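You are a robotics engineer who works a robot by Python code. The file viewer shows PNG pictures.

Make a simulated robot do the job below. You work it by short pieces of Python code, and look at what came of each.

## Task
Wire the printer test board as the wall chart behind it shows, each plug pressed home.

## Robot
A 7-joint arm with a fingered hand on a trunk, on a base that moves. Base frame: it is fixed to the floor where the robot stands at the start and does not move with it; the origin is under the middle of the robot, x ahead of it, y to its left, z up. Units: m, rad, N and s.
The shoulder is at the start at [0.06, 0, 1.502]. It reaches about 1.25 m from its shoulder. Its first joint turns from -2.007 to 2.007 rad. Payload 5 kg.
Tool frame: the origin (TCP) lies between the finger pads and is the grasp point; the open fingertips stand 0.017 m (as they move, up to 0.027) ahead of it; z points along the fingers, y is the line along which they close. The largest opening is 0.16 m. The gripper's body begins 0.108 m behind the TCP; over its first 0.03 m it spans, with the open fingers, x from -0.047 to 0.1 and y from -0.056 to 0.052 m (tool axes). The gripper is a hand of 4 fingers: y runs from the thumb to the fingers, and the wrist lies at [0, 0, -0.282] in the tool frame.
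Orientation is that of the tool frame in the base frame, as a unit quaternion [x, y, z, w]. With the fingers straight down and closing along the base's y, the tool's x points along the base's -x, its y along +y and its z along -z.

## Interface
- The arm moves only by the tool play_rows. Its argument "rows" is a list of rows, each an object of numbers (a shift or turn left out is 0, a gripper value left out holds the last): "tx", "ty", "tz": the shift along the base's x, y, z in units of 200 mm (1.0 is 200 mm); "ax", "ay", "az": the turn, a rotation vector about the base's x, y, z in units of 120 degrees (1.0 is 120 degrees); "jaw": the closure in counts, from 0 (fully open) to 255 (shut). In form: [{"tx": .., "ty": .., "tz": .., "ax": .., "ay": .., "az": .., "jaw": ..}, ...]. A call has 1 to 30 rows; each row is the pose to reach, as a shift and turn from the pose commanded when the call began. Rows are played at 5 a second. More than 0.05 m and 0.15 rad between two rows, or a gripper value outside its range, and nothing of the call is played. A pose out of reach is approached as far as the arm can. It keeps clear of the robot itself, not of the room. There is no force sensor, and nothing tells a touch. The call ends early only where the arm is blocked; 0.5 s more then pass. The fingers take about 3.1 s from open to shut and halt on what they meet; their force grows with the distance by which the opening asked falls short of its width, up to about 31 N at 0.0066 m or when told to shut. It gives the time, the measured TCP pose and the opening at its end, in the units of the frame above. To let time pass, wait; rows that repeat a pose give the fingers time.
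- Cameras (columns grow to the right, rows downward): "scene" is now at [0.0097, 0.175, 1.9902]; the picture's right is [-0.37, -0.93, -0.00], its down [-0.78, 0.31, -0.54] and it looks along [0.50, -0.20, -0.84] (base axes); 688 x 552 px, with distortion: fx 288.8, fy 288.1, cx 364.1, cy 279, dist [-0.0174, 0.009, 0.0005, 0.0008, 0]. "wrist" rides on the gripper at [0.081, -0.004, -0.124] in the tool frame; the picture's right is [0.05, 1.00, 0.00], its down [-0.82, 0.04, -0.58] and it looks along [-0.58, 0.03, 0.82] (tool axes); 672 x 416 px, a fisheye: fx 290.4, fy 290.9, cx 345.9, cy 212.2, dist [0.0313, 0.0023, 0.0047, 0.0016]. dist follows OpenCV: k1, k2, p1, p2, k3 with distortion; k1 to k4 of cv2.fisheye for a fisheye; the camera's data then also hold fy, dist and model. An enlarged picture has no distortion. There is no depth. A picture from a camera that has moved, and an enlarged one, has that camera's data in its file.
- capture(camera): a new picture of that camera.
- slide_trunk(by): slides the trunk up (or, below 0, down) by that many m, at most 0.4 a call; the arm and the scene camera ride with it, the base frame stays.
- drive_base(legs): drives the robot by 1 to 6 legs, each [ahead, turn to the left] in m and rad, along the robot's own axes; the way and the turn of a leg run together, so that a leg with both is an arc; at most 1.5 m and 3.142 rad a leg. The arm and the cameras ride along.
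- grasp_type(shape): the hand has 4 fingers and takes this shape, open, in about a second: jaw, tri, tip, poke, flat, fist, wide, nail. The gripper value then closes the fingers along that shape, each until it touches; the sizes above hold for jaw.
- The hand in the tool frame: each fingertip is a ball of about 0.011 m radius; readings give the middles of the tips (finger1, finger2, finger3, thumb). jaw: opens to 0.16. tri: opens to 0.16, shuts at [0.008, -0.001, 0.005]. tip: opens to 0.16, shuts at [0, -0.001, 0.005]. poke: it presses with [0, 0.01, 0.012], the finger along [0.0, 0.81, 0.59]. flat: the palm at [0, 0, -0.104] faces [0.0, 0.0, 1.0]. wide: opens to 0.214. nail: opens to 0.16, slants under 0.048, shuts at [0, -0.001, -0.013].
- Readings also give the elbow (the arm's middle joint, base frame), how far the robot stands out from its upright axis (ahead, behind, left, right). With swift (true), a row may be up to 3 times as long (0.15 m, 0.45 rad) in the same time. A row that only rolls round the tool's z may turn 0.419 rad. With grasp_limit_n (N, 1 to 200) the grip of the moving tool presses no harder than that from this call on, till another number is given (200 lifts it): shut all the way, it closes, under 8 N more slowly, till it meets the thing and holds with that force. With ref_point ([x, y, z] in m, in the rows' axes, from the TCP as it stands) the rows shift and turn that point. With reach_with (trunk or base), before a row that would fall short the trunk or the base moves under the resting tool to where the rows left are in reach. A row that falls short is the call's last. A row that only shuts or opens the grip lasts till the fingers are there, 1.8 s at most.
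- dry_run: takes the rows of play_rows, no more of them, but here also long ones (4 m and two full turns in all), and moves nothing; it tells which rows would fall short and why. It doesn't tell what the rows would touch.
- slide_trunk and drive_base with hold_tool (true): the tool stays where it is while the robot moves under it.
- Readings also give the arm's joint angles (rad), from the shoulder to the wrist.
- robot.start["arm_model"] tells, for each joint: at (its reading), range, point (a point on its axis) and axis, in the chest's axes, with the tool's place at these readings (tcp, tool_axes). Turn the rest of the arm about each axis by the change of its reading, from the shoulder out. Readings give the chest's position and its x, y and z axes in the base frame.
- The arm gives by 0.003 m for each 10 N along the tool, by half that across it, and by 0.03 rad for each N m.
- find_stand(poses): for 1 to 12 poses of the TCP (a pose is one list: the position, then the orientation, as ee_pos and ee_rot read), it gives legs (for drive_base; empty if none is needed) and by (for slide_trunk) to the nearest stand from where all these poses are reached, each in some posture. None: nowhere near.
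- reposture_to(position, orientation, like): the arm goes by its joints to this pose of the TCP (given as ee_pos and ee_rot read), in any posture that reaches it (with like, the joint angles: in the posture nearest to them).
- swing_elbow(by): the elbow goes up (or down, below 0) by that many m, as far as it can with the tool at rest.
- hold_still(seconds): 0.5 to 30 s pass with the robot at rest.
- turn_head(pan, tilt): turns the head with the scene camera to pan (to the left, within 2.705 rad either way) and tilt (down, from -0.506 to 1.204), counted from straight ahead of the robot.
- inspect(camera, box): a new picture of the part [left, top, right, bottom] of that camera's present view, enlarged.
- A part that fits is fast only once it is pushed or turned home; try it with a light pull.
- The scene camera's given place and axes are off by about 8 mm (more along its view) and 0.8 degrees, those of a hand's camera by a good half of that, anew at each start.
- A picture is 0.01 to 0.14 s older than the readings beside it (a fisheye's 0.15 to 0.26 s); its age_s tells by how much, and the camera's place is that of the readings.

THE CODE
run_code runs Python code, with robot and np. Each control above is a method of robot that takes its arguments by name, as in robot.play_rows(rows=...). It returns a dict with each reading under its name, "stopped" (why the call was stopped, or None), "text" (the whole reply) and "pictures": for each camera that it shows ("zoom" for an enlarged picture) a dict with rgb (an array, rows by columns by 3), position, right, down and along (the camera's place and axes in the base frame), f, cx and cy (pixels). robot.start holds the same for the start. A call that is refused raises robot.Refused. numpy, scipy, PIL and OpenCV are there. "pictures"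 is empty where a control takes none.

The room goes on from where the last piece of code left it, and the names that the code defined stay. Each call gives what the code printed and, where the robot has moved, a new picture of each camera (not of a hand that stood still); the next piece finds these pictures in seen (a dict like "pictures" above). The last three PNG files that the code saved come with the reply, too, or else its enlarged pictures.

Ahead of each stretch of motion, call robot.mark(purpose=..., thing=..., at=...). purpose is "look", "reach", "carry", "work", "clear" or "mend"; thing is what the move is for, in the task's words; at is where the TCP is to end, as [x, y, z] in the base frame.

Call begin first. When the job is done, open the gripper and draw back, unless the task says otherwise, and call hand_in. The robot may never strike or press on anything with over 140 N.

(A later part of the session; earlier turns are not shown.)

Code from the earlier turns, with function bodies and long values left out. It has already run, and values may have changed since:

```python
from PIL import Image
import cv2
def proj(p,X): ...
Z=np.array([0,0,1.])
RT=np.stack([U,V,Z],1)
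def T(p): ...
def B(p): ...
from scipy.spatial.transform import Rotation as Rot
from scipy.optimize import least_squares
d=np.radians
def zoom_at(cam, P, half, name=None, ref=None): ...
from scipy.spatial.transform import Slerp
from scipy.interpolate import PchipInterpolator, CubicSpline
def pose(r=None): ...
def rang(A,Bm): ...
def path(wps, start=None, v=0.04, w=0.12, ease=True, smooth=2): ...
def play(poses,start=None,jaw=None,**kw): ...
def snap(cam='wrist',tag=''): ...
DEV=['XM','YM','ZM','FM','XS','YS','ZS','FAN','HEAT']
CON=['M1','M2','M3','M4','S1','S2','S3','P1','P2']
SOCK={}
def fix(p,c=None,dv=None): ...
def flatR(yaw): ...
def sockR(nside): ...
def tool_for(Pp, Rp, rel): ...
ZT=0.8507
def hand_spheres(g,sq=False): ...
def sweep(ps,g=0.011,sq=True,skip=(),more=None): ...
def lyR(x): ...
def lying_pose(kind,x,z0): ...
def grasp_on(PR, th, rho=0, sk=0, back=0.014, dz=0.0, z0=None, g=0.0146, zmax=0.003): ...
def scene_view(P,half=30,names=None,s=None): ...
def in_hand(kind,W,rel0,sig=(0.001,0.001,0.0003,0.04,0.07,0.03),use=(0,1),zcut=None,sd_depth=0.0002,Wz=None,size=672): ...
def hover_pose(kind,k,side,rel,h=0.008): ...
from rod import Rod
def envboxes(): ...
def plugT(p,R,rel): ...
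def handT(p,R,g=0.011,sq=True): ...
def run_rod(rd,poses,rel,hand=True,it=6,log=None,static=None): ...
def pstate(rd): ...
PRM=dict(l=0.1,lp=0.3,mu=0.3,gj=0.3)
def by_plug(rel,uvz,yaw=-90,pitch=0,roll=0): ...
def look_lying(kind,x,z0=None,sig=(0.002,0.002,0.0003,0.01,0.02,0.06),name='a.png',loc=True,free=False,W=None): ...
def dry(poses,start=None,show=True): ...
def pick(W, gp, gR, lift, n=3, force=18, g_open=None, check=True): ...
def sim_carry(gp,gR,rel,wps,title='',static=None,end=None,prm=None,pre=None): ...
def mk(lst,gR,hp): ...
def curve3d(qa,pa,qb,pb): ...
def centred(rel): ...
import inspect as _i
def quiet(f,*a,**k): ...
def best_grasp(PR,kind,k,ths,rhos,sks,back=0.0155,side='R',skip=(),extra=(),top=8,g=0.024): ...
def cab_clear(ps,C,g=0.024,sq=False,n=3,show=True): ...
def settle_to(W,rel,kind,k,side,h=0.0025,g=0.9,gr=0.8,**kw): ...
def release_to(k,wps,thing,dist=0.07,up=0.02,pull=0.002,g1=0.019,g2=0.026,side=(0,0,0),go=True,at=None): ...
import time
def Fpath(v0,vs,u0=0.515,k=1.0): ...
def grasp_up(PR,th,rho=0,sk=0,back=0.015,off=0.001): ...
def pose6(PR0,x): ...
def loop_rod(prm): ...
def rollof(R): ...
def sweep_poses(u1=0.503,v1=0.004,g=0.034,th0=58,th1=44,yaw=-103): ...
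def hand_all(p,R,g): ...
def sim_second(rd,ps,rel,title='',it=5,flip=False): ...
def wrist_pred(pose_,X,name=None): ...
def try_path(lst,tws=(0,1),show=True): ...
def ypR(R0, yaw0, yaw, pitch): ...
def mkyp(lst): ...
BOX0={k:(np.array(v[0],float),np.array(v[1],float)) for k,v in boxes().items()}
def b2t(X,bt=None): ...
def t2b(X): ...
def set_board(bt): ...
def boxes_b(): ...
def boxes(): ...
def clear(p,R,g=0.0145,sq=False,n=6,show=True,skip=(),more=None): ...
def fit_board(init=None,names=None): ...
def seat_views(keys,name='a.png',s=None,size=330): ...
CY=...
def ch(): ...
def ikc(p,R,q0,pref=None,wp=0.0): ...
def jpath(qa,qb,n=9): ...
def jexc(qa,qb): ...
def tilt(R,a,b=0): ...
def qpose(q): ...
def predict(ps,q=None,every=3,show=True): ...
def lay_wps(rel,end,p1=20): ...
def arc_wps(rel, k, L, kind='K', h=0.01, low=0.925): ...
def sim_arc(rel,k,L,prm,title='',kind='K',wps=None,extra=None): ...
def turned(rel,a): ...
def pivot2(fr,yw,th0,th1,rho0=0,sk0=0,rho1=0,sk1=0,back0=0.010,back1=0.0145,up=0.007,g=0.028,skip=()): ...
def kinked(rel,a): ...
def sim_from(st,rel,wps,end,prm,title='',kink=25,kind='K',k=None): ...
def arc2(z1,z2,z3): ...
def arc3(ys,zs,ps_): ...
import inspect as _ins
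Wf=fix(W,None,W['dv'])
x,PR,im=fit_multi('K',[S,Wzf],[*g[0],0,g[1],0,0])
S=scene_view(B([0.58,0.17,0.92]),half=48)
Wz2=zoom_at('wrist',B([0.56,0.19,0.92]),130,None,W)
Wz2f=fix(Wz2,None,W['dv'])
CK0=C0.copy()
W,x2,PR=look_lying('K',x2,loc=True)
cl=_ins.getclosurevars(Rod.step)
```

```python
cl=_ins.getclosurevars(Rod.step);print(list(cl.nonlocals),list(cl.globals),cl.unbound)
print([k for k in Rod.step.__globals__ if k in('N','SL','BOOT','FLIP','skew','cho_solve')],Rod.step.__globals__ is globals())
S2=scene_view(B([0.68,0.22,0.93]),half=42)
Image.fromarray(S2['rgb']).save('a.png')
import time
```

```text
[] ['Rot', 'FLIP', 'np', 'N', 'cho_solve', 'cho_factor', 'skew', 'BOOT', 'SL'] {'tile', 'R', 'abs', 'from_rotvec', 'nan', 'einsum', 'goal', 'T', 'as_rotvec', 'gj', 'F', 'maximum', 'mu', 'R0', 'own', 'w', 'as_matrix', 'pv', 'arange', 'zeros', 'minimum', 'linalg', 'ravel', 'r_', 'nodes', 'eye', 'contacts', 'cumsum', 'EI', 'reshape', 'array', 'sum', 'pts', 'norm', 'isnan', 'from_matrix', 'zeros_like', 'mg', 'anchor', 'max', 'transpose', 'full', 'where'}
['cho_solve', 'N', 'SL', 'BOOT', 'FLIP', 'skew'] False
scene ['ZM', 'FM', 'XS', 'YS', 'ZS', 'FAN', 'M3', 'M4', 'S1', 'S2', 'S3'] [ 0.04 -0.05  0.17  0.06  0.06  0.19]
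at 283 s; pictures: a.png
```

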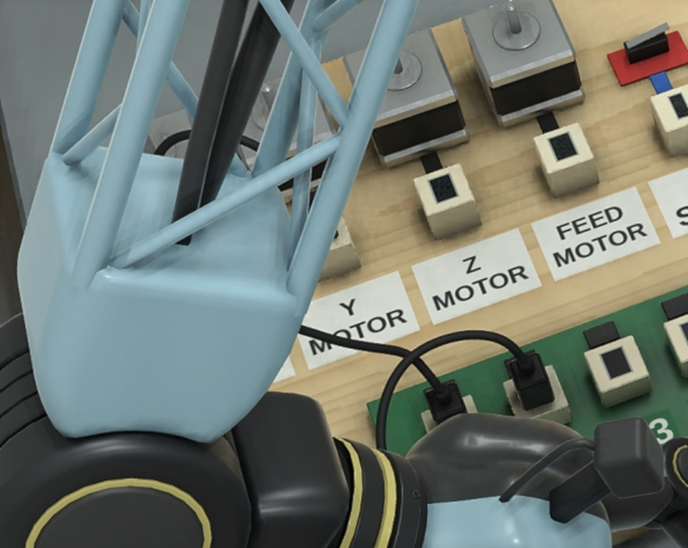

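```python
G_=Rod.step.__globals__;NN,SL_,BOOT_,FLIP_,skew_=[G_[k] for k in('N','SL','BOOT','FLIP','skew')];print(NN,SL_,BOOT_)
from scipy.linalg import cho_solve,cho_factor
def fit_arch(a,b,views,init,L=0.283,n=15,wc=0.25):
    # a,b socket keys; views: list of (cam, polyline)
    A=SOCK[a]+[0,0,BOOT_];Bb=SOCK[b]+[0,0,BOOT_];l=L/(n-1)
    cs=CubicSpline(np.linspace(0,1,len(init)),init)(np.linspace(0,1,n));dn=[(q,CubicSpline(np.arange(len(p)),p)(np.linspace(0,len(p)-1,120)),np.array(p,float)) for q,p in views]
    def f(x):
        X=np.r_[[A],x.reshape(-1,3),[Bb]];D=np.diff(X,axis=0);ln=np.linalg.norm(D,axis=1);t=np.r_[[[0,0,1]],D/ln[:,None],[[0,0,-1]]]
        r=[(ln-l)/0.0003,np.diff(t,axis=0).ravel()/wc];Xd=CubicSpline(np.arange(n),X)(np.linspace(0,n-1,300))
        for q,pd,p in dn:
            uv=proj(q,B(Xd));r.append(np.linalg.norm(p[:,None]-uv[None],axis=2).min(1)/3)
        return np.concatenate(r)
    s=least_squares(f,cs[1:-1].ravel(),x_scale=0.01,max_nfev=200);X=np.r_[[A],s.x.reshape(-1,3),[Bb]];print('cost',round(s.cost,1));return X
py=[(255,207),(232,195),(190,187),(140,175),(90,158),(55,120),(25,80),(14,45),(28,12),(60,2),(95,10),(125,30),(145,50)]
XY=fit_arch('M1','YM',[(S,py),(fix(Wz2,None,Wf['dv']) if False else Wz2f,[(25,332),(0,330)])],np.array(CY));print(np.round(XY,3))
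im=S['rgb'].copy();cv2.polylines(im,[proj(S,B(XY)).astype(np.int32)],False,(255,0,0),1);Image.fromarray(im).save('a.png')
```

```text
14 0.020214285714285712 0.0259
Traceback (most recent call last):
  File "code222", line 16, in <module>
    XY=fit_arch('M1','YM',[(S,py),(fix(Wz2,None,Wf['dv']) if False else Wz2f,[(25,332),(0,330)])],np.array(CY));print(np.round(XY,3))
  File "code222", line 14, in fit_arch
    s=least_squares(f,cs[1:-1].ravel(),x_scale=0.01,max_nfev=200);X=np.r_[[A],s.x.reshape(-1,3),[Bb]];print('cost',round(s.cost,1));return X
  File "code222", line 12, in f
    uv=proj(q,B(Xd));r.append(np.linalg.norm(p[:,None]-uv[None],axis=2).min(1)/3)
              ~^^^^
  File "code6", line 6, in B
    def B(p): return RT@np.asarray(p,float)
                     ~~^~~~~~~~~~~~~~~~~~~~
ValueError: matmul: Input operand 1 has a mismatch in its core dimension 0, with gufunc signature (n?,k),(k,m?)->(n?,m?) (size 300 is different from 3)
at 283 s; pictures: none, as the robot has not moved
```

```python
def Bn(X): return np.asarray(X,float)@RT.T
def fit_arch(a,b,views,init,L=0.283,n=15,wc=0.25):
    A=SOCK[a]+[0,0,BOOT_];Bb=SOCK[b]+[0,0,BOOT_];l=L/(n-1)
    cs=CubicSpline(np.linspace(0,1,len(init)),init)(np.linspace(0,1,n));dn=[(q,np.array(p,float)) for q,p in views]
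    def f(x):
        X=np.r_[[A],x.reshape(-1,3),[Bb]];D=np.diff(X,axis=0);ln=np.linalg.norm(D,axis=1);t=np.r_[[[0,0,1]],D/ln[:,None],[[0,0,-1]]]
        r=[(ln-l)/0.0003,np.diff(t,axis=0).ravel()/wc];Xd=CubicSpline(np.arange(n),X)(np.linspace(0,n-1,400))
        for q,p in dn:
            uv=proj(q,Bn(Xd));r.append(np.linalg.norm(p[:,None]-uv[None],axis=2).min(1)/3)
        return np.concatenate(r)
    s=least_squares(f,cs[1:-1].ravel(),x_scale=0.01,max_nfev=200);X=np.r_[[A],s.x.reshape(-1,3),[Bb]];print('cost',round(s.cost,1));return X
XY=fit_arch('M1','YM',[(S,py),(Wz2f,[(25,332),(0,330)])],np.array(CY));print(np.round(XY,3))
im=S['rgb'].copy();cv2.polylines(im,[proj(S,Bn(XY)).astype(np.int32)],False,(255,0,0),1);Image.fromarray(im).save('a.png')
```

```text
cost 28.1
[[0.622 0.197 0.913]
 [0.634 0.204 0.928]
 [0.646 0.22  0.928]
 [0.652 0.237 0.938]
 [0.654 0.251 0.952]
 [0.657 0.261 0.97 ]
 [0.665 0.267 0.987]
 [0.68  0.272 1.   ]
 [0.7   0.272 1.003]
 [0.718 0.266 0.997]
 [0.731 0.256 0.985]
 [0.738 0.245 0.969]
 [0.741 0.235 0.952]
 [0.74  0.228 0.933]
 [0.738 0.225 0.913]]
at 283 s; pictures: a.png
```

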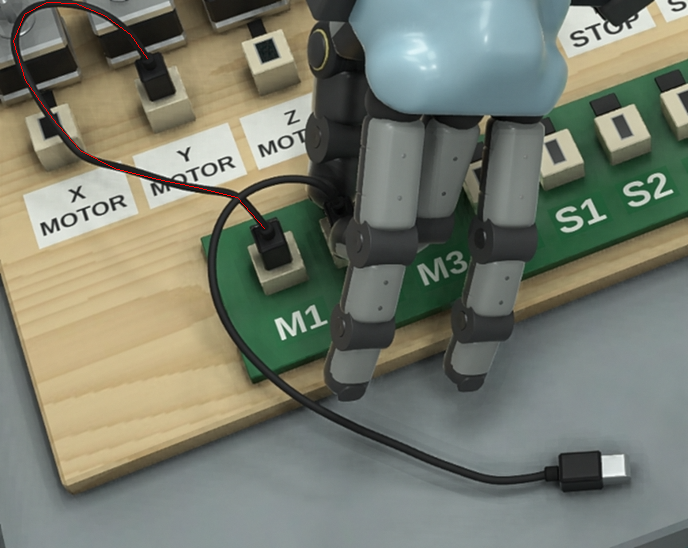

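```python
import textwrap
src=textwrap.dedent(_i.getsource(Rod.step)).replace("def step(","def step2(").replace(";kk=np.full",";phi=s.plast(phi);kk=np.full")
exec(src,G_)
class Arch(Rod):
    step=G_['step2']
    def plast(s,phi):
        if s.phi0 is None: s.phi0=phi.copy()
        e=phi-s.phi0;n=np.linalg.norm(e,axis=1)[:,None];s.phi0=s.phi0+e*np.maximum(0,1-s.yl/(n+1e-9))*0.5
        return phi-s.phi0
def make_arch(X,a,b,yl=0.2,l=0.16):
    Ra=RT.T@sockR('R');bx=[(np.array(v[0],float),np.array(v[1],float)) for k,v in boxes().items() if k!=b and not k.startswith('sw')]
    rd=Arch(SOCK[a],Ra,l=l,lp=0.0,mu=0.3,gj=0.5,boxes=bx);rd.phi0=None;rd.yl=yl;R=Ra@FLIP_;Rs=[]
    for t in list(np.diff(X,axis=0))+[np.array([0,0,-1.])]:
        t=t/np.linalg.norm(t);ax=np.cross(R[:,0],t);R=Rot.from_rotvec(ax/(np.linalg.norm(ax)+1e-12)*np.arccos(np.clip(R[:,0]@t,-1,1))).as_matrix()@R;Rs.append(R)
    rd.R=np.array(Rs);rd.goal=(SOCK[b],Rs[-1]);rd.w=0.02;rd.settle(100);return rd
def hand_all(p,R,rel=None,g=0.011,sq=True):
    nm,c,r=hand_spheres(g,sq);X=T(p+c@R.T);nm=list(nm)
    if rel is not None:
        P,Rp=plugT(p,R,rel);X=np.r_[X,[P+Rp[:,0]*s for s in(-0.014,-0.007,0,0.005,0.009)]];r=np.r_[r,0.008,0.008,0.008,0.006,0.006];nm+=['plug']*5
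    return X,r,nm
def sim_arch(rd,ps,rel,g=0.011,sq=True,it=5):
    log=[];prev=ps[0]
    for p,R in ps:
        n=max(1,int(max(np.linalg.norm(p-prev[0])/0.0015,rang(R,prev[1])/0.015)));sl=Slerp([0,1],Rot.from_matrix([prev[1],R]));fm=0
        for i in range(1,n+1):
            X,r,nm=hand_all(prev[0]+(p-prev[0])*i/n,sl(i/n).as_matrix(),rel,g,sq);rd.sph=(X,r)
            for _ in range(it): rd.step()
            fm=max(fm,rd.fh)
        prev=(p,R);log.append((rd.nodes().copy(),fm,X,r,nm))
    return log
def draw_arch(entries,title='',c=(0.70,0.22,0.94),sc=1150,sz=330):
    # entries: log entry; views from above, from the front, from the left
    Xc,fm,X,r,nm=entries;tiles=[]
    for ax,sg,dep in(((1,0),(-1,-1),2),((1,2),(-1,-1),0),((0,2),(-1,-1),1)):
        im=np.full((sz,sz,3),255,np.uint8);f=lambda p:(int(sz/2+sg[0]*(p[ax[0]]-c[ax[0]])*sc),int(sz/2+sg[1]*(p[ax[1]]-c[ax[1]])*sc))
        for k,(lo,hi) in boxes().items():
            if 'wall' not in k: cv2.rectangle(im,f(lo),f(hi),(190,190,190),1)
        for x,rr,k in zip(X,r,nm):
            col={'th':(0,150,0),'f1':(0,0,255),'f2':(200,0,200),'f3':(0,180,200),'pl':(0,0,0)}.get(k[:2],(220,200,150));cv2.circle(im,f(x),int(rr*sc),col,1,cv2.LINE_AA)
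        cv2.polylines(im,[np.array([f(x) for x in Xc])],False,(255,0,0),2,cv2.LINE_AA);cv2.rectangle(im,(0,0),(sz-1,sz-1),(0,0,0),1);tiles.append(im)
    cv2.putText(tiles[0],title+' F%.1f'%fm,(5,15),0,0.5,(0,0,0),1);return np.hstack(tiles)
gp,gR=grasp_on(PR,d(44.5),d(-1),d(-1),back=0.0148);relp=(gR.T@(PR[0]-gp),gR.T@PR[1])
hp=hover_pose('K','XM','R',relp,0.008);off=lambda u,v,z:(hp[0]+B([u,v,z]),hp[1])
cands={'fingers':[off(0,-0.14,0.14),off(0,-0.06,0.06),hp],'above':[off(0,0,0.16),off(0,0,0.06),hp],'back':[off(0.12,-0.03,0.07),off(0.06,-0.01,0.05),off(0.015,0,0.03),hp],
 'left':[off(0.0,0.03,0.16),off(0.02,0.05,0.09),off(0.025,0.045,0.04),off(0.005,0.01,0.02),hp]}
ims=[];t0=time.time()
for k,w in cands.items():
    rd=make_arch(XY,'M1','YM');ps=[w[0]]+path(w[1:],w[0],v=0.02)+[off(0,0,-0.02)];log=sim_arch(rd,ps,relp)
    print(k,'maxF %.2f'%max(l[1] for l in log),'dist to XM mouth',np.round(np.linalg.norm(log[-3][0]-SOCK['XM'],axis=1).min(),3),time.time()-t0);ims.append(draw_arch(log[-1],k))
Image.fromarray(np.vstack(ims)).save('a.png')
```

```text
pinch over axis mm 4.0, finger3 over table mm -5.9, hand elevation 47
fingers maxF 2.14 dist to XM mouth 0.062 2.5239531993865967
above maxF 2.25 dist to XM mouth 0.062 4.443894863128662
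back maxF 2.97 dist to XM mouth 0.06 6.223230838775635
left maxF 2.77 dist to XM mouth 0.062 8.177090167999268
at 283 s; pictures: a.png
```

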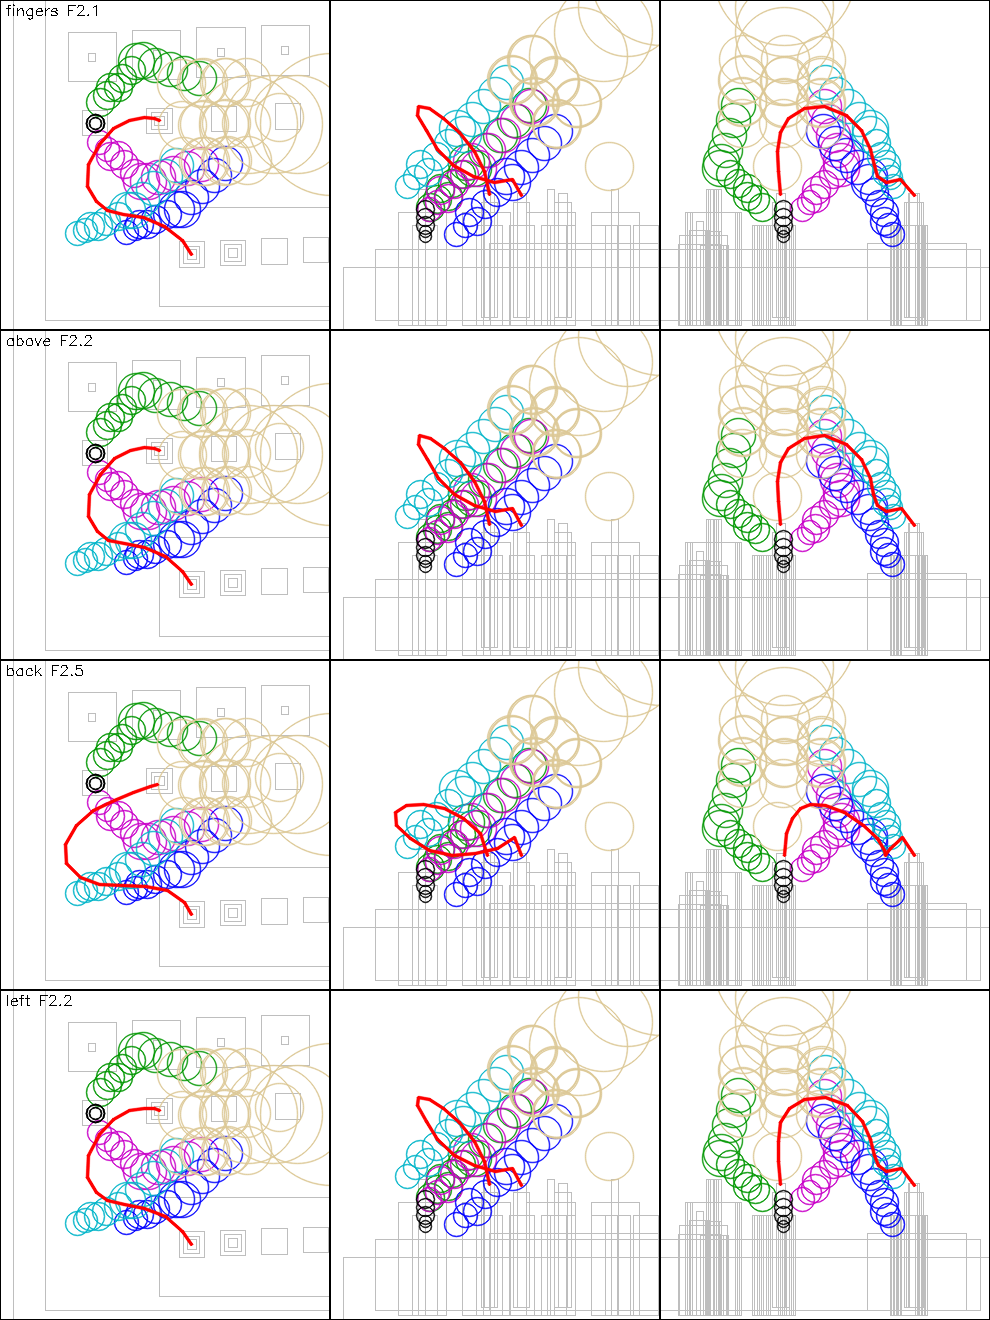

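```python
ims=[];t0=time.time()
for k,w in cands.items():
    rd=make_arch(XY,'M1','YM',l=0.07);rd.w=0.002;ps=[w[0]]+path(w[1:],w[0],v=0.02)+[off(0,0,-0.02)];log=sim_arch(rd,ps,relp,it=8)
    print(k,'maxF %.2f'%max(l[1] for l in log),'dist to XM mouth',np.round(np.linalg.norm(log[-3][0]-SOCK['XM'],axis=1).min(),3),time.time()-t0);ims.append(draw_arch(log[-1],k))
Image.fromarray(np.vstack(ims)).save('a.png')
```

```text
fingers maxF 0.75 dist to XM mouth 0.062 3.461916208267212
above maxF 1.51 dist to XM mouth 0.062 6.6529624462127686
back maxF 0.50 dist to XM mouth 0.062 9.298418521881104
left maxF 2.15 dist to XM mouth 0.062 12.703216314315796
at 283 s; pictures: a.png
```

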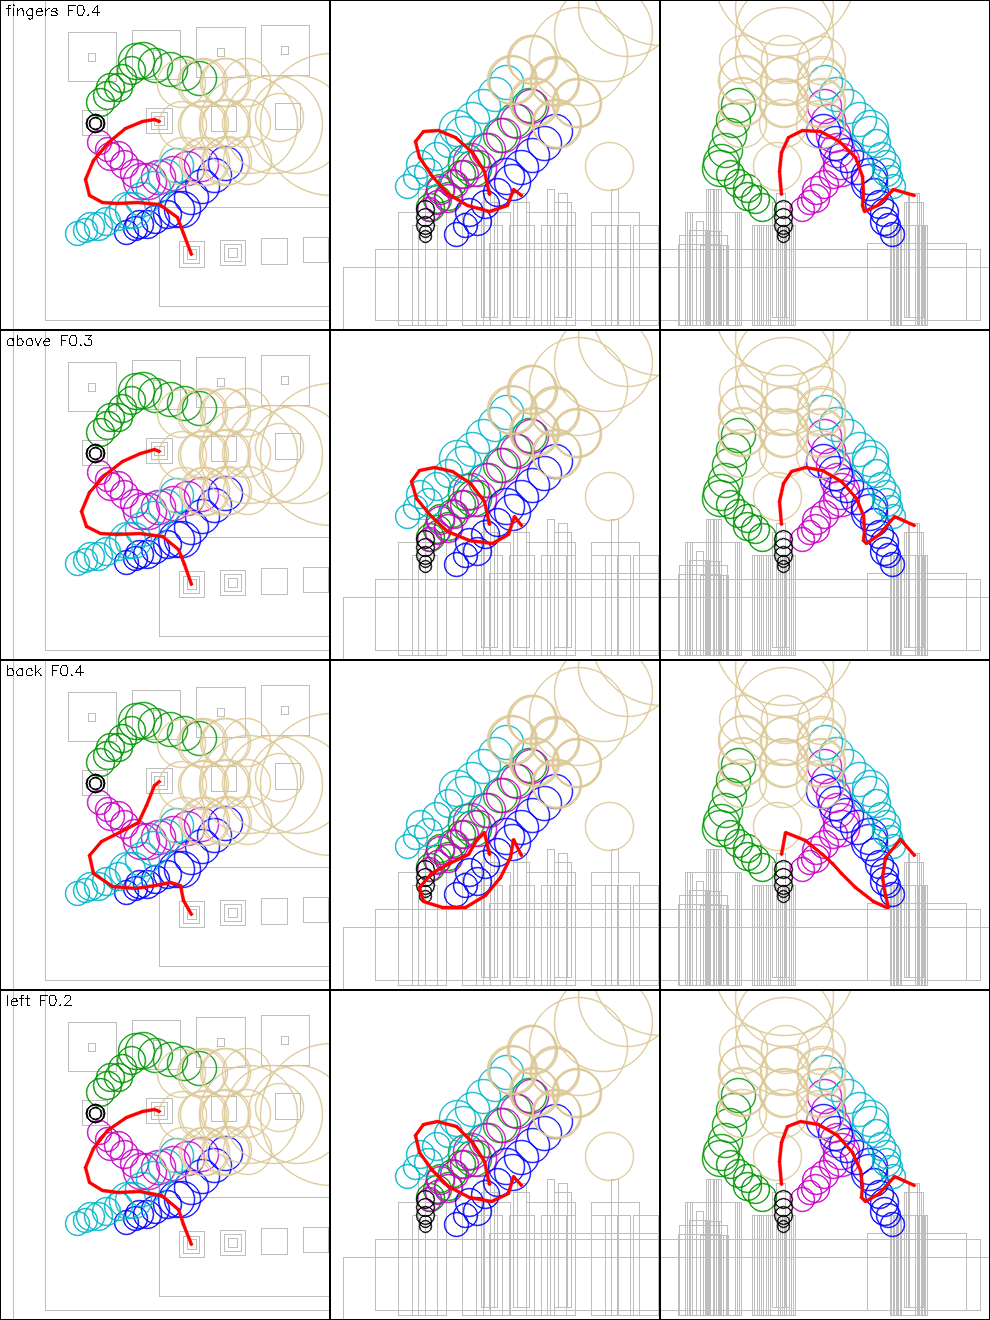

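```python
def hand_all(p,R,rel=None,g=0.011,sq=True,plug=True):
    nm,c,r=hand_spheres(g,sq);X=T(p+c@R.T);nm=list(nm)
    ex=[(i,i+1) for i in range(len(nm)-1) if nm[i][:2]==nm[i+1][:2] and nm[i][:2] in('th','f1','f2','f3') and 0.007<np.linalg.norm(X[i]-X[i+1])<0.03]
    X=np.r_[X,[(X[i]+X[j])/2 for i,j in ex]];r=np.r_[r,[min(r[i],r[j]) for i,j in ex]];nm+=[nm[i] for i,j in ex]
    if rel is not None and plug:
        P,Rp=plugT(p,R,rel);X=np.r_[X,[P+Rp[:,0]*s for s in(-0.014,-0.007,0,0.005,0.009)],[P-Rp[:,0]*0.014+Rp[:,1]*s for s in(-.012,-0.006,0.006,.012)]];r=np.r_[r,0.008,0.008,0.008,0.006,0.006,[0.009]*4];nm+=['plug']*9
    if not plug:
        m=np.array([not(k.startswith('th') or k.startswith('f2')) or k[2:] not in('tip','d') for k in nm]);X=X[m];r=r[m];nm=[k for k,a in zip(nm,m) if a]
    return X,r,nm
def resample(C,n=15):
    D=CubicSpline(np.r_[0,np.cumsum(np.linalg.norm(np.diff(C,axis=0),axis=1))],C);s=np.linspace(0,D.x[-1],400);P=D(s);L=np.r_[0,np.cumsum(np.linalg.norm(np.diff(P,axis=0),axis=1))]
    return np.array([np.interp(np.linspace(0,L[-1],n),L,P[:,i]) for i in range(3)]).T
def make_lead(X,a,PRT,yl=0.2,l=0.07,w=0.05,keep=0.6):
    Ra=RT.T@sockR('R');bx=[(np.array(v[0],float),np.array(v[1],float)) for k,v in boxes().items() if k not in DEV+CON and not k.startswith('sw')]
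    rd=Arch(SOCK[a],Ra,l=l,lp=0.0,mu=0.3,gj=0.5,boxes=bx);rd.phi0=None;rd.yl=yl;R=Ra@FLIP_;Rs=[]
    for t in list(np.diff(X,axis=0))+[PRT[1][:,0]]:
        t=t/np.linalg.norm(t);ax=np.cross(R[:,0],t);R=Rot.from_rotvec(ax/(np.linalg.norm(ax)+1e-12)*np.arccos(np.clip(R[:,0]@t,-1,1))).as_matrix()@R;Rs.append(R)
    rd.R=np.array(Rs);rd.F_=PRT[1].T@Rs[-1];rd.goal=(PRT[0],Rs[-1]);rd.w=w;rd.step();rd.phi0*=keep;rd.settle(100);return rd
def sim_lead(rd,ps,rel,g=0.011,sq=True,it=8,held=True):
    log=[];prev=ps[0]
    for p,R in ps:
        n=max(1,int(max(np.linalg.norm(p-prev[0])/0.0015,rang(R,prev[1])/0.015)));sl=Slerp([0,1],Rot.from_matrix([prev[1],R]));fm=0
        for i in range(1,n+1):
            pp=prev[0]+(p-prev[0])*i/n;RR=sl(i/n).as_matrix();X,r,nm=hand_all(pp,RR,rel,g,sq,plug=not held);rd.sph=(X,r)
            if held: a,b=plugT(pp,RR,rel);rd.goal=(a,b@rd.F_)
            for _ in range(it): rd.step()
            fm=max(fm,rd.fh)
        prev=(p,R);log.append((rd.nodes().copy(),fm,X,r,nm))
    return log
Rh=hp[1]
def bp(uvz,yaw,pitch): return by_plug(relp,uvz,yaw=yaw,pitch=pitch)
lift=[(gp+Z*0.02,gR),bp((0.485,0.07,0.93),-105,20)]
routes={'right':lift+[bp((0.56,0.02,1.0),-95,60),bp((0.70,0.04,1.0),-88,88),off(0.07,-0.10,0.08),off(0.06,-0.02,0.05),off(0.015,0,0.03),hp],
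 'over':lift+[bp((0.54,0.10,1.03),-95,60),bp((0.66,0.15,1.08),-88,88),off(0.06,-0.04,0.13),off(0.06,-0.01,0.06),off(0.015,0,0.03),hp],
 'left':lift+[bp((0.52,0.14,1.0),-95,65),bp((0.60,0.26,1.06),-88,88),off(0.0,0.02,0.16),off(0.06,0.0,0.10),off(0.055,0,0.05),off(0.015,0,0.03),hp]}
ims=[];XK=resample(CK0);PRT=(T(PR[0]),RT.T@PR[1])
for k,w in routes.items():
    ps=[(gp,gR)]+path(w,(gp,gR),v=0.03)+[off(0,0,-0.02)]
    rd=make_lead(XK,'M2',PRT);lg=sim_lead(rd,ps,relp)
    ra=make_arch(XY,'M1','YM',l=0.07);ra.w=0.002;la=sim_arch(ra,ps,relp,it=8)
    print(k,'K0 maxF %.2f YM maxF %.2f'%(max(l[1] for l in lg),max(l[1] for l in la)))
    ims.append(np.hstack([draw_arch(lg[-1],k+' K0',sz=300,sc=1000),draw_arch(la[-1],k+' YM',sz=300,sc=1000)]))
Image.fromarray(np.vstack(ims)).save('a.png')
```

```text
right K0 maxF 0.06 YM maxF 0.24
over K0 maxF 0.03 YM maxF 0.22
left K0 maxF 0.02 YM maxF 0.24
at 283 s; pictures: a.png
```

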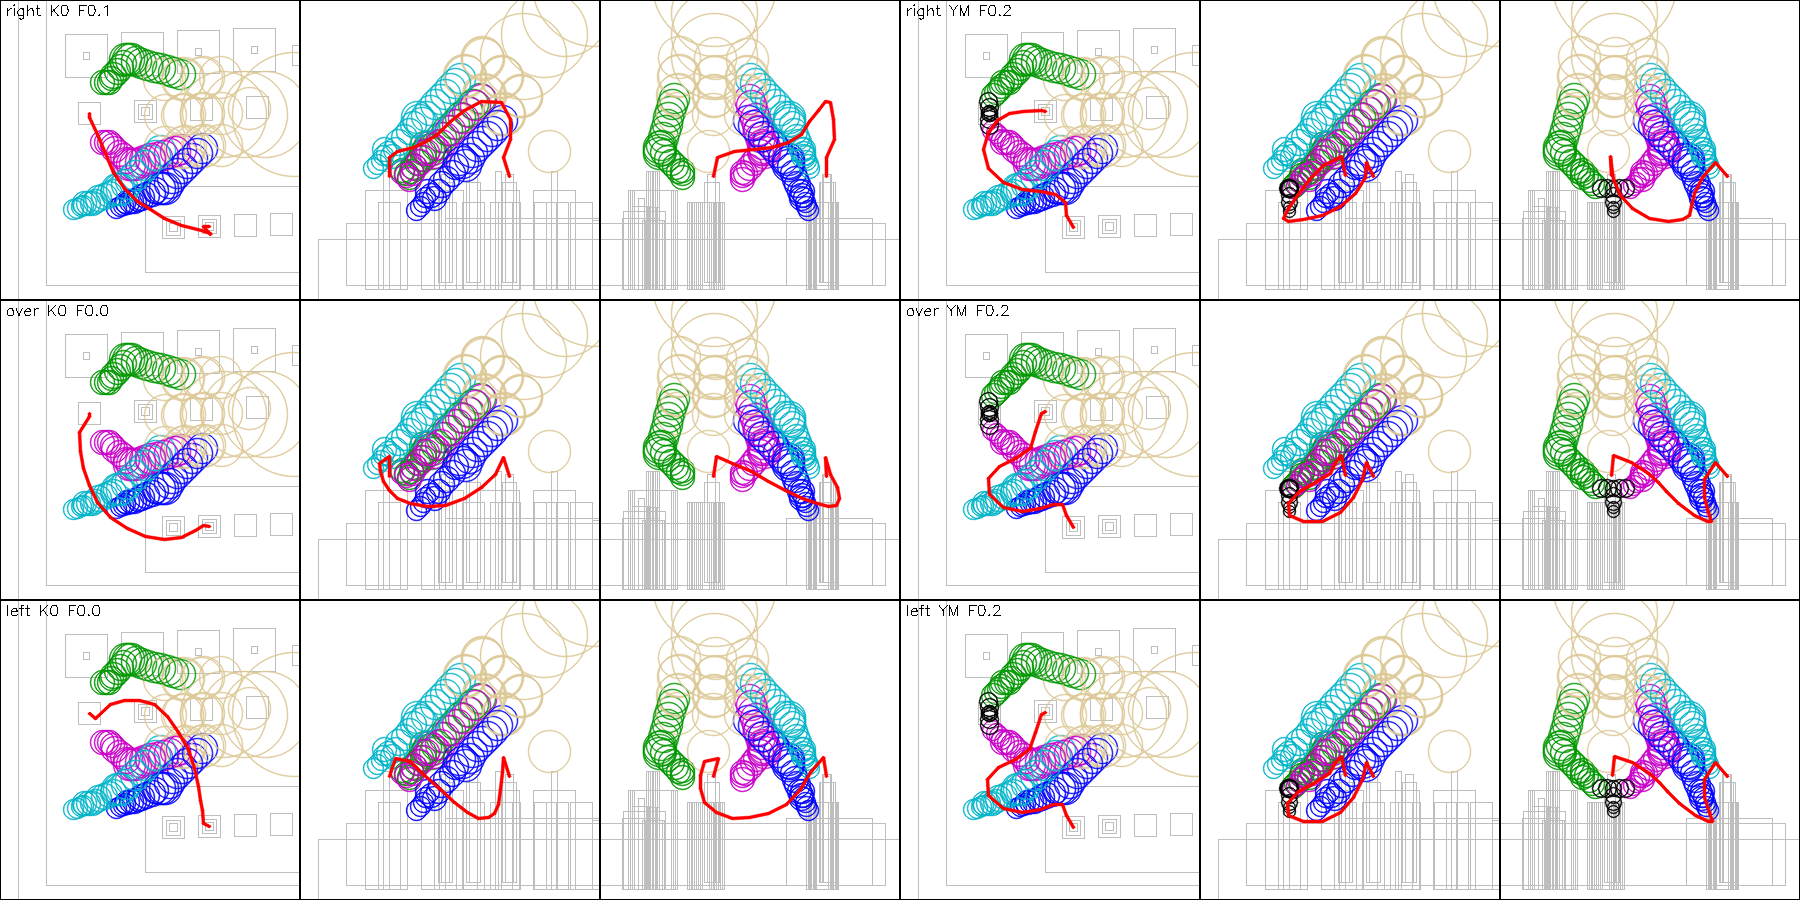

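```python
def fr(u,v,z): 
    return tool_for(B([u,v,z]),sockR('R'),relp)
base=lift+[bp((0.54,0.10,1.0),-95,60),bp((0.66,0.16,1.035),-88,88)]
routes={'A':base+[fr(0.765,0.245,1.03),fr(0.787,0.283,0.99),fr(0.778,0.283,0.952),fr(0.748,0.281,0.93),hp],
 'B':base+[fr(0.76,0.265,1.03),fr(0.78,0.30,0.99),fr(0.775,0.295,0.952),fr(0.748,0.285,0.93),hp],
 'C':base+[fr(0.77,0.22,1.02),fr(0.80,0.26,0.975),fr(0.785,0.275,0.945),fr(0.748,0.281,0.93),hp]}
ims=[]
for k,w in routes.items():
    ps=[(gp,gR)]+path(w,(gp,gR),v=0.03)+[off(0,0,-0.02)]
    rd=make_lead(XK,'M2',PRT,yl=0.35);lg=sim_lead(rd,ps,relp)
    ra=make_arch(XY,'M1','YM',l=0.07,yl=0.35);ra.w=0.002;la=sim_arch(ra,ps,relp,it=8)
    dm=max(np.linalg.norm(plugT(p,R,relp)[0]-plugT(p,R,relp)[1][:,0]*0.026-SOCK['M2']-[0,0,0.026]) for p,R in ps)
    print(k,'K0 maxF %.2f YM maxF %.2f chord %.3f'%(max(l[1] for l in lg),max(l[1] for l in la),dm));sweep(ps[4:-1]);dry(ps,(gp,gR))
    ims.append(np.hstack([draw_arch(lg[-1],k+' K0',sz=300,sc=1000),draw_arch(la[-1],k+' YM',sz=300,sc=1000)]))
Image.fromarray(np.vstack(ims)).save('a.png');predict(ps)
```

```text
A K0 maxF 0.07 YM maxF 0.55 chord 0.231
  min clearance [((17.2, 'thtip', 'motXM'), 22), ((21.4, 'thd', 'shaftXM'), 21), ((24.2, 'thtip', 'shaftXM'), 20)]
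B K0 maxF 0.04 YM maxF 0.34 chord 0.236
  min clearance [((17.2, 'thtip', 'motXM'), 22), ((20.9, 'thd', 'shaftXM'), 21), ((24.0, 'thtip', 'shaftXM'), 20)]
C K0 maxF 0.01 YM maxF 0.26 chord 0.221
  min clearance [((17.2, 'thtip', 'motXM'), 22), ((21.8, 'thd', 'shaftXM'), 21), ((23.7, 'thtip', 'shaftXM'), 20)]
0 [ 0.02  1.12  0.74  2.21 -1.15  1.29 -1.12] [0.61 0.02 1.44] 
3 [ 0.21  0.93  0.87  2.37 -1.19  1.16 -1.19] [ 0.56 -0.05  1.53] 
6 [ 0.56  0.76  1.09  2.5  -1.25  0.89 -1.38] [ 0.48 -0.16  1.6 ] 
9 [ 0.94  0.79  1.3   2.53 -1.23  0.68 -1.67] [ 0.4  -0.26  1.59] 
12 [ 1.13  1.05  1.42  2.42 -1.1   0.67 -2.04] [ 0.38 -0.37  1.49] 
15 [ 1.1   1.36  1.47  2.2  -0.97  0.74 -2.34] [ 0.41 -0.41  1.35] 
18 [ 0.94  1.42  1.45  1.99 -0.96  0.78 -2.38] [ 0.48 -0.37  1.32] 
21 [ 0.79  1.48  1.4   1.84 -0.99  0.75 -2.4 ] [ 0.53 -0.32  1.29] 
24 [ 0.77  1.48  1.29  1.95 -1.09  0.6  -2.31] [ 0.54 -0.31  1.28] 
27 [ 0.76  1.51  1.22  1.96 -1.15  0.54 -2.3 ] [ 0.54 -0.31  1.26] 
  elbow max v 0.02 max u 0.61  min q6 0.54  q7 -2.40..-1.12  q5 -1.25..-0.95
at 283 s; pictures: scene, wrist, a.png
```

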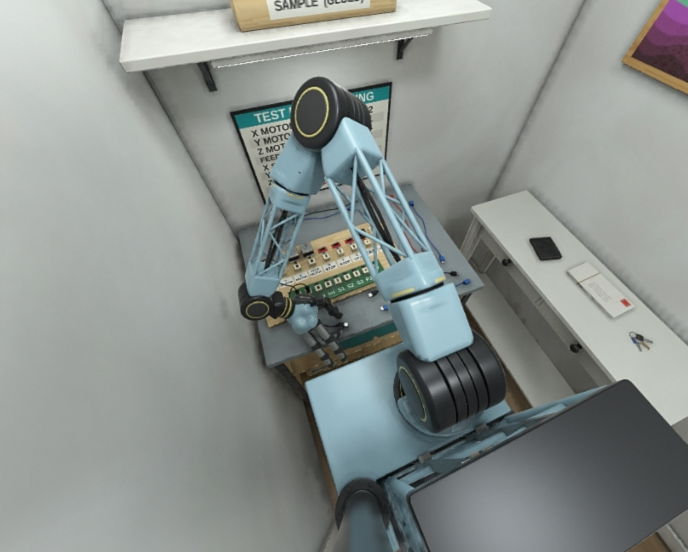

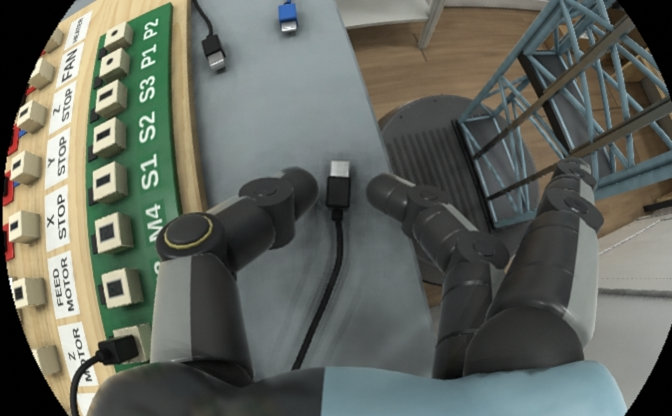

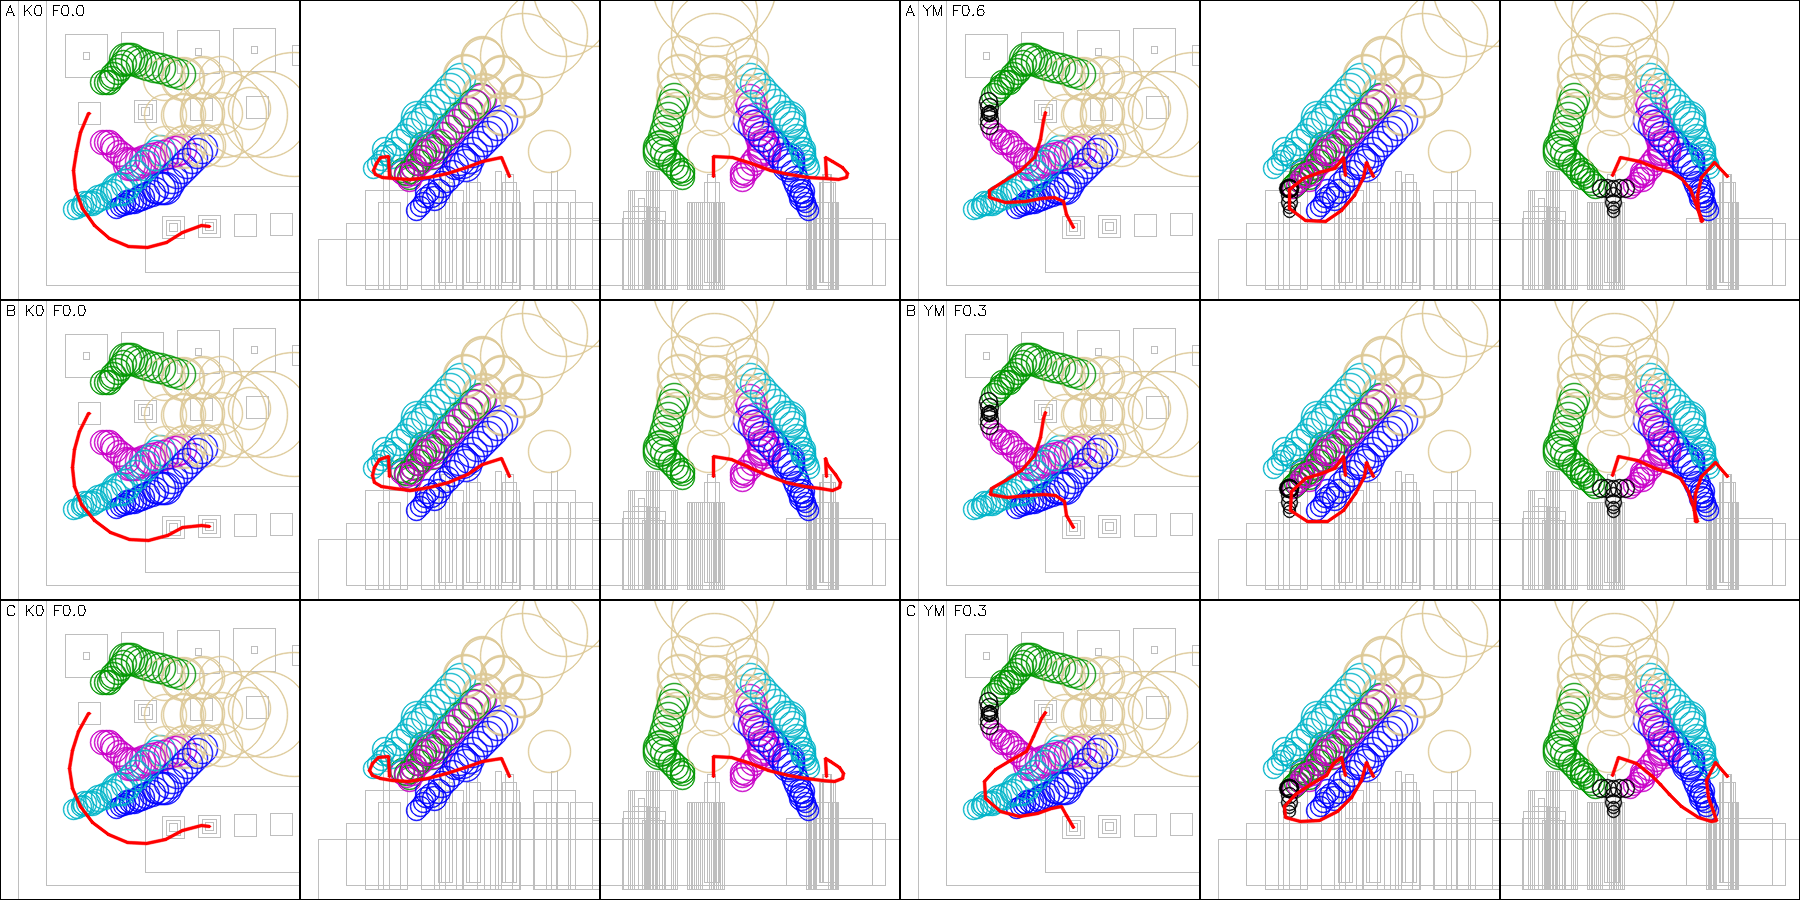

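```python
xg=np.array([0.4714,0.0873,0,d(-107.6),0,0]);PR=lying_pose('K',xg,ZT)
gp,gR=grasp_on(PR,d(44),d(-1),d(-1),back=0.0148);relp=(gR.T@(PR[0]-gp),gR.T@PR[1]);clear(gp,gR,0.024)
w=[(gp+Z*0.02,gR),bp((0.488,0.07,0.93),-105,20),bp((0.545,0.10,1.0),-95,60),bp((0.66,0.16,1.035),-88,88),fr(0.77,0.22,1.02)]
ps=path(w,(gp,gR),v=0.035);sweep(ps[1:]);print(len(ps))
robot.mark(purpose='reach',thing='X MOTOR lead free plug',at=list(gp))
r=pick(W,gp,gR,ps[:1])
robot.mark(purpose='carry',thing='X MOTOR lead plug to the X MOTOR socket',at=list(hover_pose('K','XM','R',relp)[0]))
if dry(ps[1:],ps[0]): play(ps[1:],ps[0],255)
W=snap();rel,im=in_hand('K',W,centred(relp));Image.fromarray(im).save('a.png')
S=scene_view(B([0.70,0.22,0.95]),half=45);Image.fromarray(S['rgb']).save('b.png')
```

```text
pinch over axis mm 4.8, finger3 over table mm -10.0, hand elevation 44
   [(0.2, 'f2tip', 'table'), (0.2, 'thtip', 'table'), (8.4, 'wj', 'leftwall'), (16.3, 'f3pip', 'table'), (19.9, 'thpip', 'board'), (24.0, 'thpip', 'pcb')]
  min clearance [((30.1, 'wj', 'leftwall'), 0), ((48.7, 'f3tip', 'table'), 1), ((62.6, 'f3tip', 'table'), 2)]
20
t 285.2 stop None uvz [0.4802 0.1076 0.8806] gap 0.0079 q [0.0, 1.117, 0.742, 2.189, -1.112, 1.347, -1.126] elbow [0.62 0.03 1.44] chest z 1.2514
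 err mm [ 4.3  2.4 -1. ] rot [ 0.0018 -0.0021 -0.002 ]
t 289.6 stop None uvz [0.77   0.2134 1.036 ] gap 0.0089 q [0.869, 1.414, 1.421, 1.925, -0.929, 0.763, -2.407] elbow [ 0.5  -0.35  1.32] chest z 1.2506
 err mm [ 0.9  1.8 -2.5] rot [-0.0014  0.0058 -0.001 ]
search 0.53 (next 0.48) [  0.9   1.3   0.1 -33.4  94.5  68.7]
d [ -0.04   0.1    0.06 -20.9   -4.17   7.28] depth 0.07 rms 0.44 n 183
 theta 38.7 rho -4.2 skew 3.2  pinch in plug mm [-15.7   0.4   4.7] tip in tool [13.2  -2.03 29.01]
scene ['ZM', 'FM', 'XS', 'YS', 'ZS', 'FAN', 'HEAT', 'M3', 'M4', 'S1', 'S2', 'S3', 'P1', 'P2'] [-0.04 -0.07 -0.05  0.15  0.12  0.  ]
at 290 s; pictures: scene, wrist, a.png, b.png
```

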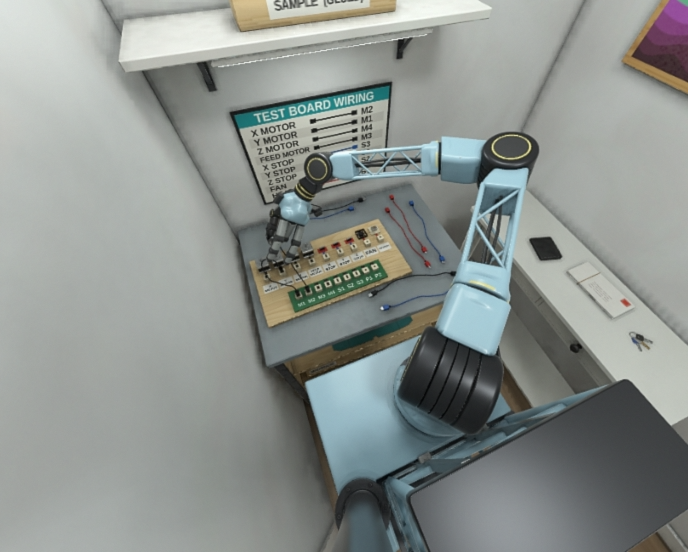

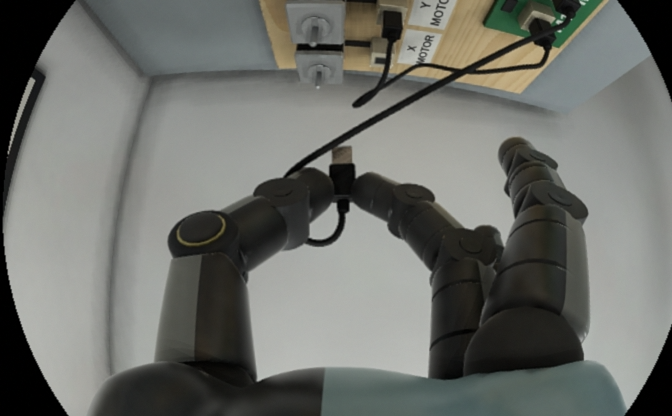

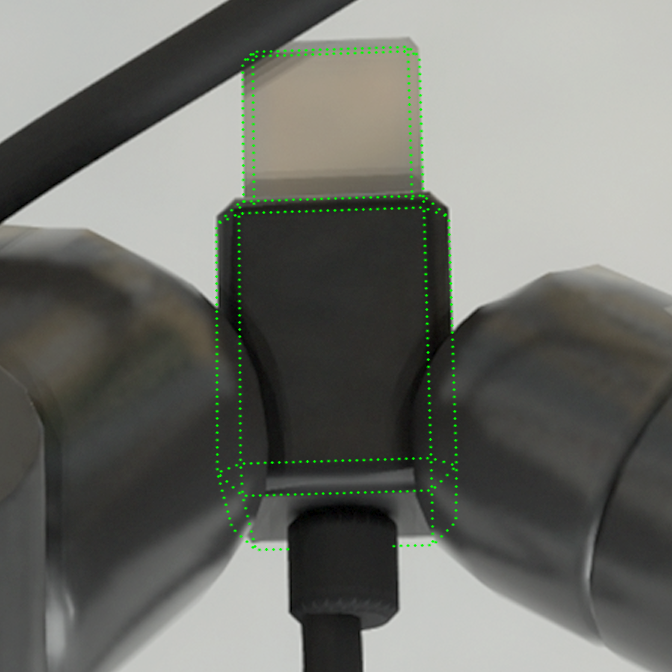

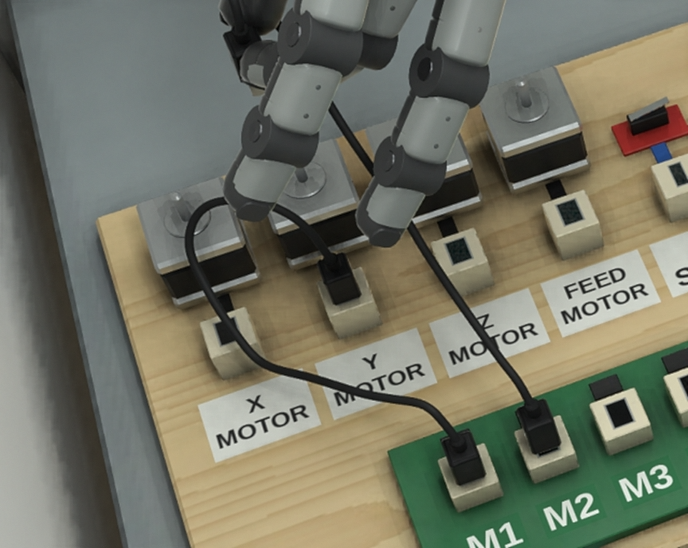

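```python
seat_views(['M1','M2','YM'],name='a.png')
Wz=zoom_at('wrist',B(SOCK['M2'])+Z*0.02,40,None,W);Image.fromarray(Wz['rgb']).save('b.png')
Wz=zoom_at('wrist',pose()[0],110,None,W);Image.fromarray((255*(Wz['rgb']/255.)**0.7).astype(np.uint8)).save('c.png')
```

```text
at 290 s; pictures: a.png, b.png, c.png
```

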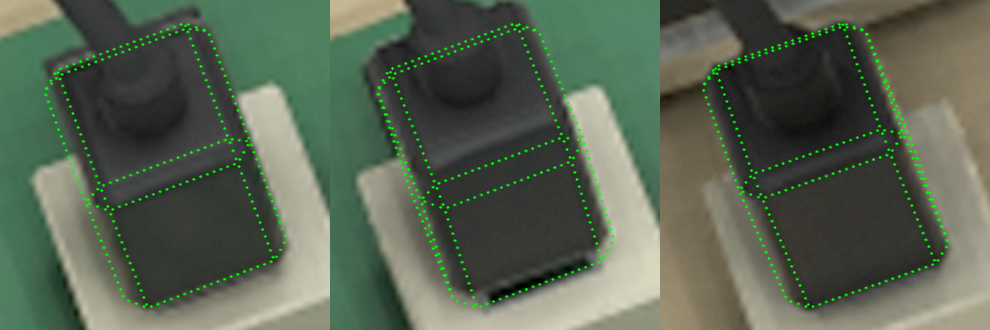

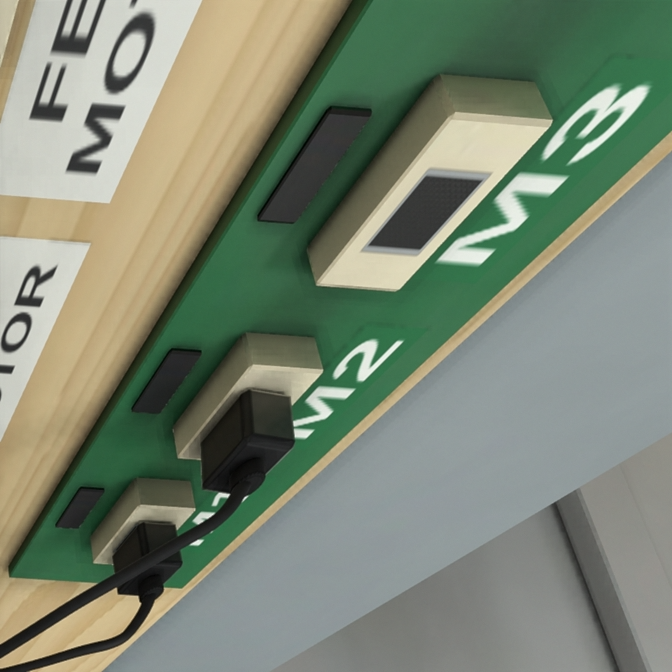

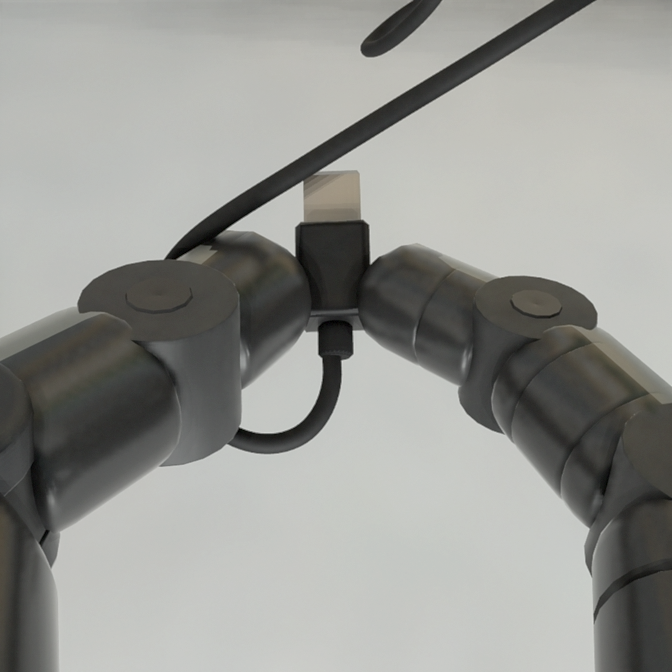

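```python
p0,R0=pose();Pn,Rn=plugT(p0,R0,rel);print(Pn,np.round(Rn,2))
bt=Pn-Rn[:,0]*BOOT_
Cw=np.array([SOCK['M2']+[0,0,0.027],(0.628,0.163,0.926),(0.65,0.169,0.940),(0.70,0.182,0.965),(0.75,0.195,0.992),bt+[0.028,-0.012,-0.028],bt+[0.033,0.008,-0.014],bt+[0.028,0.012,0.005],bt+[0.014,0.006,0.017],bt+[0.002,0.001,0.011],bt])
Xw=resample(Cw);print('len',np.linalg.norm(np.diff(Cw,axis=0),axis=1).sum())
def sim_lead(rd,ps,rel,g=0.011,sq=True,it=8,held=True):
    log=[];prev=ps[0]
    for p,R in ps:
        n=max(1,int(max(np.linalg.norm(p-prev[0])/0.0015,rang(R,prev[1])/0.015)));sl=Slerp([0,1],Rot.from_matrix([prev[1],R]));fm=0
        for i in range(1,n+1):
            pp=prev[0]+(p-prev[0])*i/n;RR=sl(i/n).as_matrix();X,r,nm=hand_all(pp,RR,rel,g,sq,plug=not held)
            if held:
                a,b=plugT(pp,RR,rel);rd.goal=(a,b@rd.F_);X=np.r_[X,[a-b[:,0]*0.014+b[:,1]*s for s in(-0.02,0.02)]];r=np.r_[r,0.011,0.011];nm=nm+['th','f2']
            rd.sph=(X,r)
            for _ in range(it): rd.step()
            fm=max(fm,rd.fh)
        prev=(p,R);log.append((rd.nodes().copy(),fm,X,r,nm))
        rd.Flog=getattr(rd,'Flog',[])+[rd.F.copy()]
    return log
def bq(u,v,z,yaw=-87.5,pitch=90): return by_plug(rel,(u,v,z),yaw=yaw,pitch=pitch)
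hp=hover_pose('K','XM','R',rel,0.008);off=lambda u,v,z:(hp[0]+B([u,v,z]),hp[1])
tail=[bq(0.785,0.21,1.0),bq(0.80,0.262,0.975),bq(0.785,0.275,0.945),bq(0.748,0.281,0.93),hp]
routes={'P1':[bq(0.73,0.14,1.0,pitch=85),bq(0.69,0.03,0.965,-80,60),bq(0.69,-0.045,0.95,-75,45),bq(0.765,0.02,0.955,-70,75),bq(0.795,0.13,0.975,-82,88)]+tail,
 'P2':[bq(0.73,0.14,1.0),bq(0.69,0.04,0.965),bq(0.69,-0.03,0.95),bq(0.765,0.02,0.955),bq(0.795,0.13,0.975)]+tail,
 'P3':[bq(0.74,0.14,1.0),bq(0.75,0.04,0.96,-70,65),bq(0.78,0.03,0.95,-60,60),bq(0.805,0.13,0.97,-78,84)]+tail}
ims=[]
for k,w in routes.items():
    ps=[(p0,R0)]+path(w,(p0,R0),v=0.03)+[off(0,0,-0.02)];row=[]
    for yl in(0.35,0.12):
        rd=make_lead(Xw,'M2',(Pn,Rn),yl=yl,keep=0.8);lg=sim_lead(rd,ps,rel);row.append(draw_arch(lg[-1],k+' yl%.2f'%yl,sz=300,sc=1000))
        print(k,yl,'max Fz',np.round(np.array(rd.Flog)[2:,2].max(),3))
    dm=max(np.linalg.norm(plugT(p,R,rel)[0]-plugT(p,R,rel)[1][:,0]*0.026-SOCK['M2']-[0,0,0.026]) for p,R in ps[3:]);print('chord',round(dm,3));sweep(ps[1:-2])
    ims.append(np.hstack(row))
Image.fromarray(np.vstack(ims)).save('a.png')
```

```text
[0.7715 0.2231 1.0172] [[ 0.07  0.99  0.09]
 [ 0.09  0.08 -0.99]
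 [-0.99  0.07 -0.09]]
len 0.29979135977491267
P1 0.35 max Fz 0.006
P1 0.12 max Fz 0.006
chord 0.22
  min clearance [((21.7, 'thd', 'shaftXM'), 26), ((23.4, 'thtip', 'shaftXM'), 25), ((26.5, 'thtip', 'shaftXM'), 24)]
P2 0.35 max Fz 0.009
P2 0.12 max Fz 0.009
chord 0.22
  min clearance [((21.7, 'thd', 'shaftXM'), 25), ((23.4, 'thtip', 'shaftXM'), 24), ((26.3, 'thtip', 'shaftXM'), 23)]
P3 0.35 max Fz 0.01
P3 0.12 max Fz 0.007
chord 0.22
  min clearance [((21.7, 'thd', 'shaftXM'), 22), ((23.4, 'thtip', 'shaftXM'), 21), ((26.4, 'thtip', 'shaftXM'), 20)]
at 290 s; pictures: a.png
```

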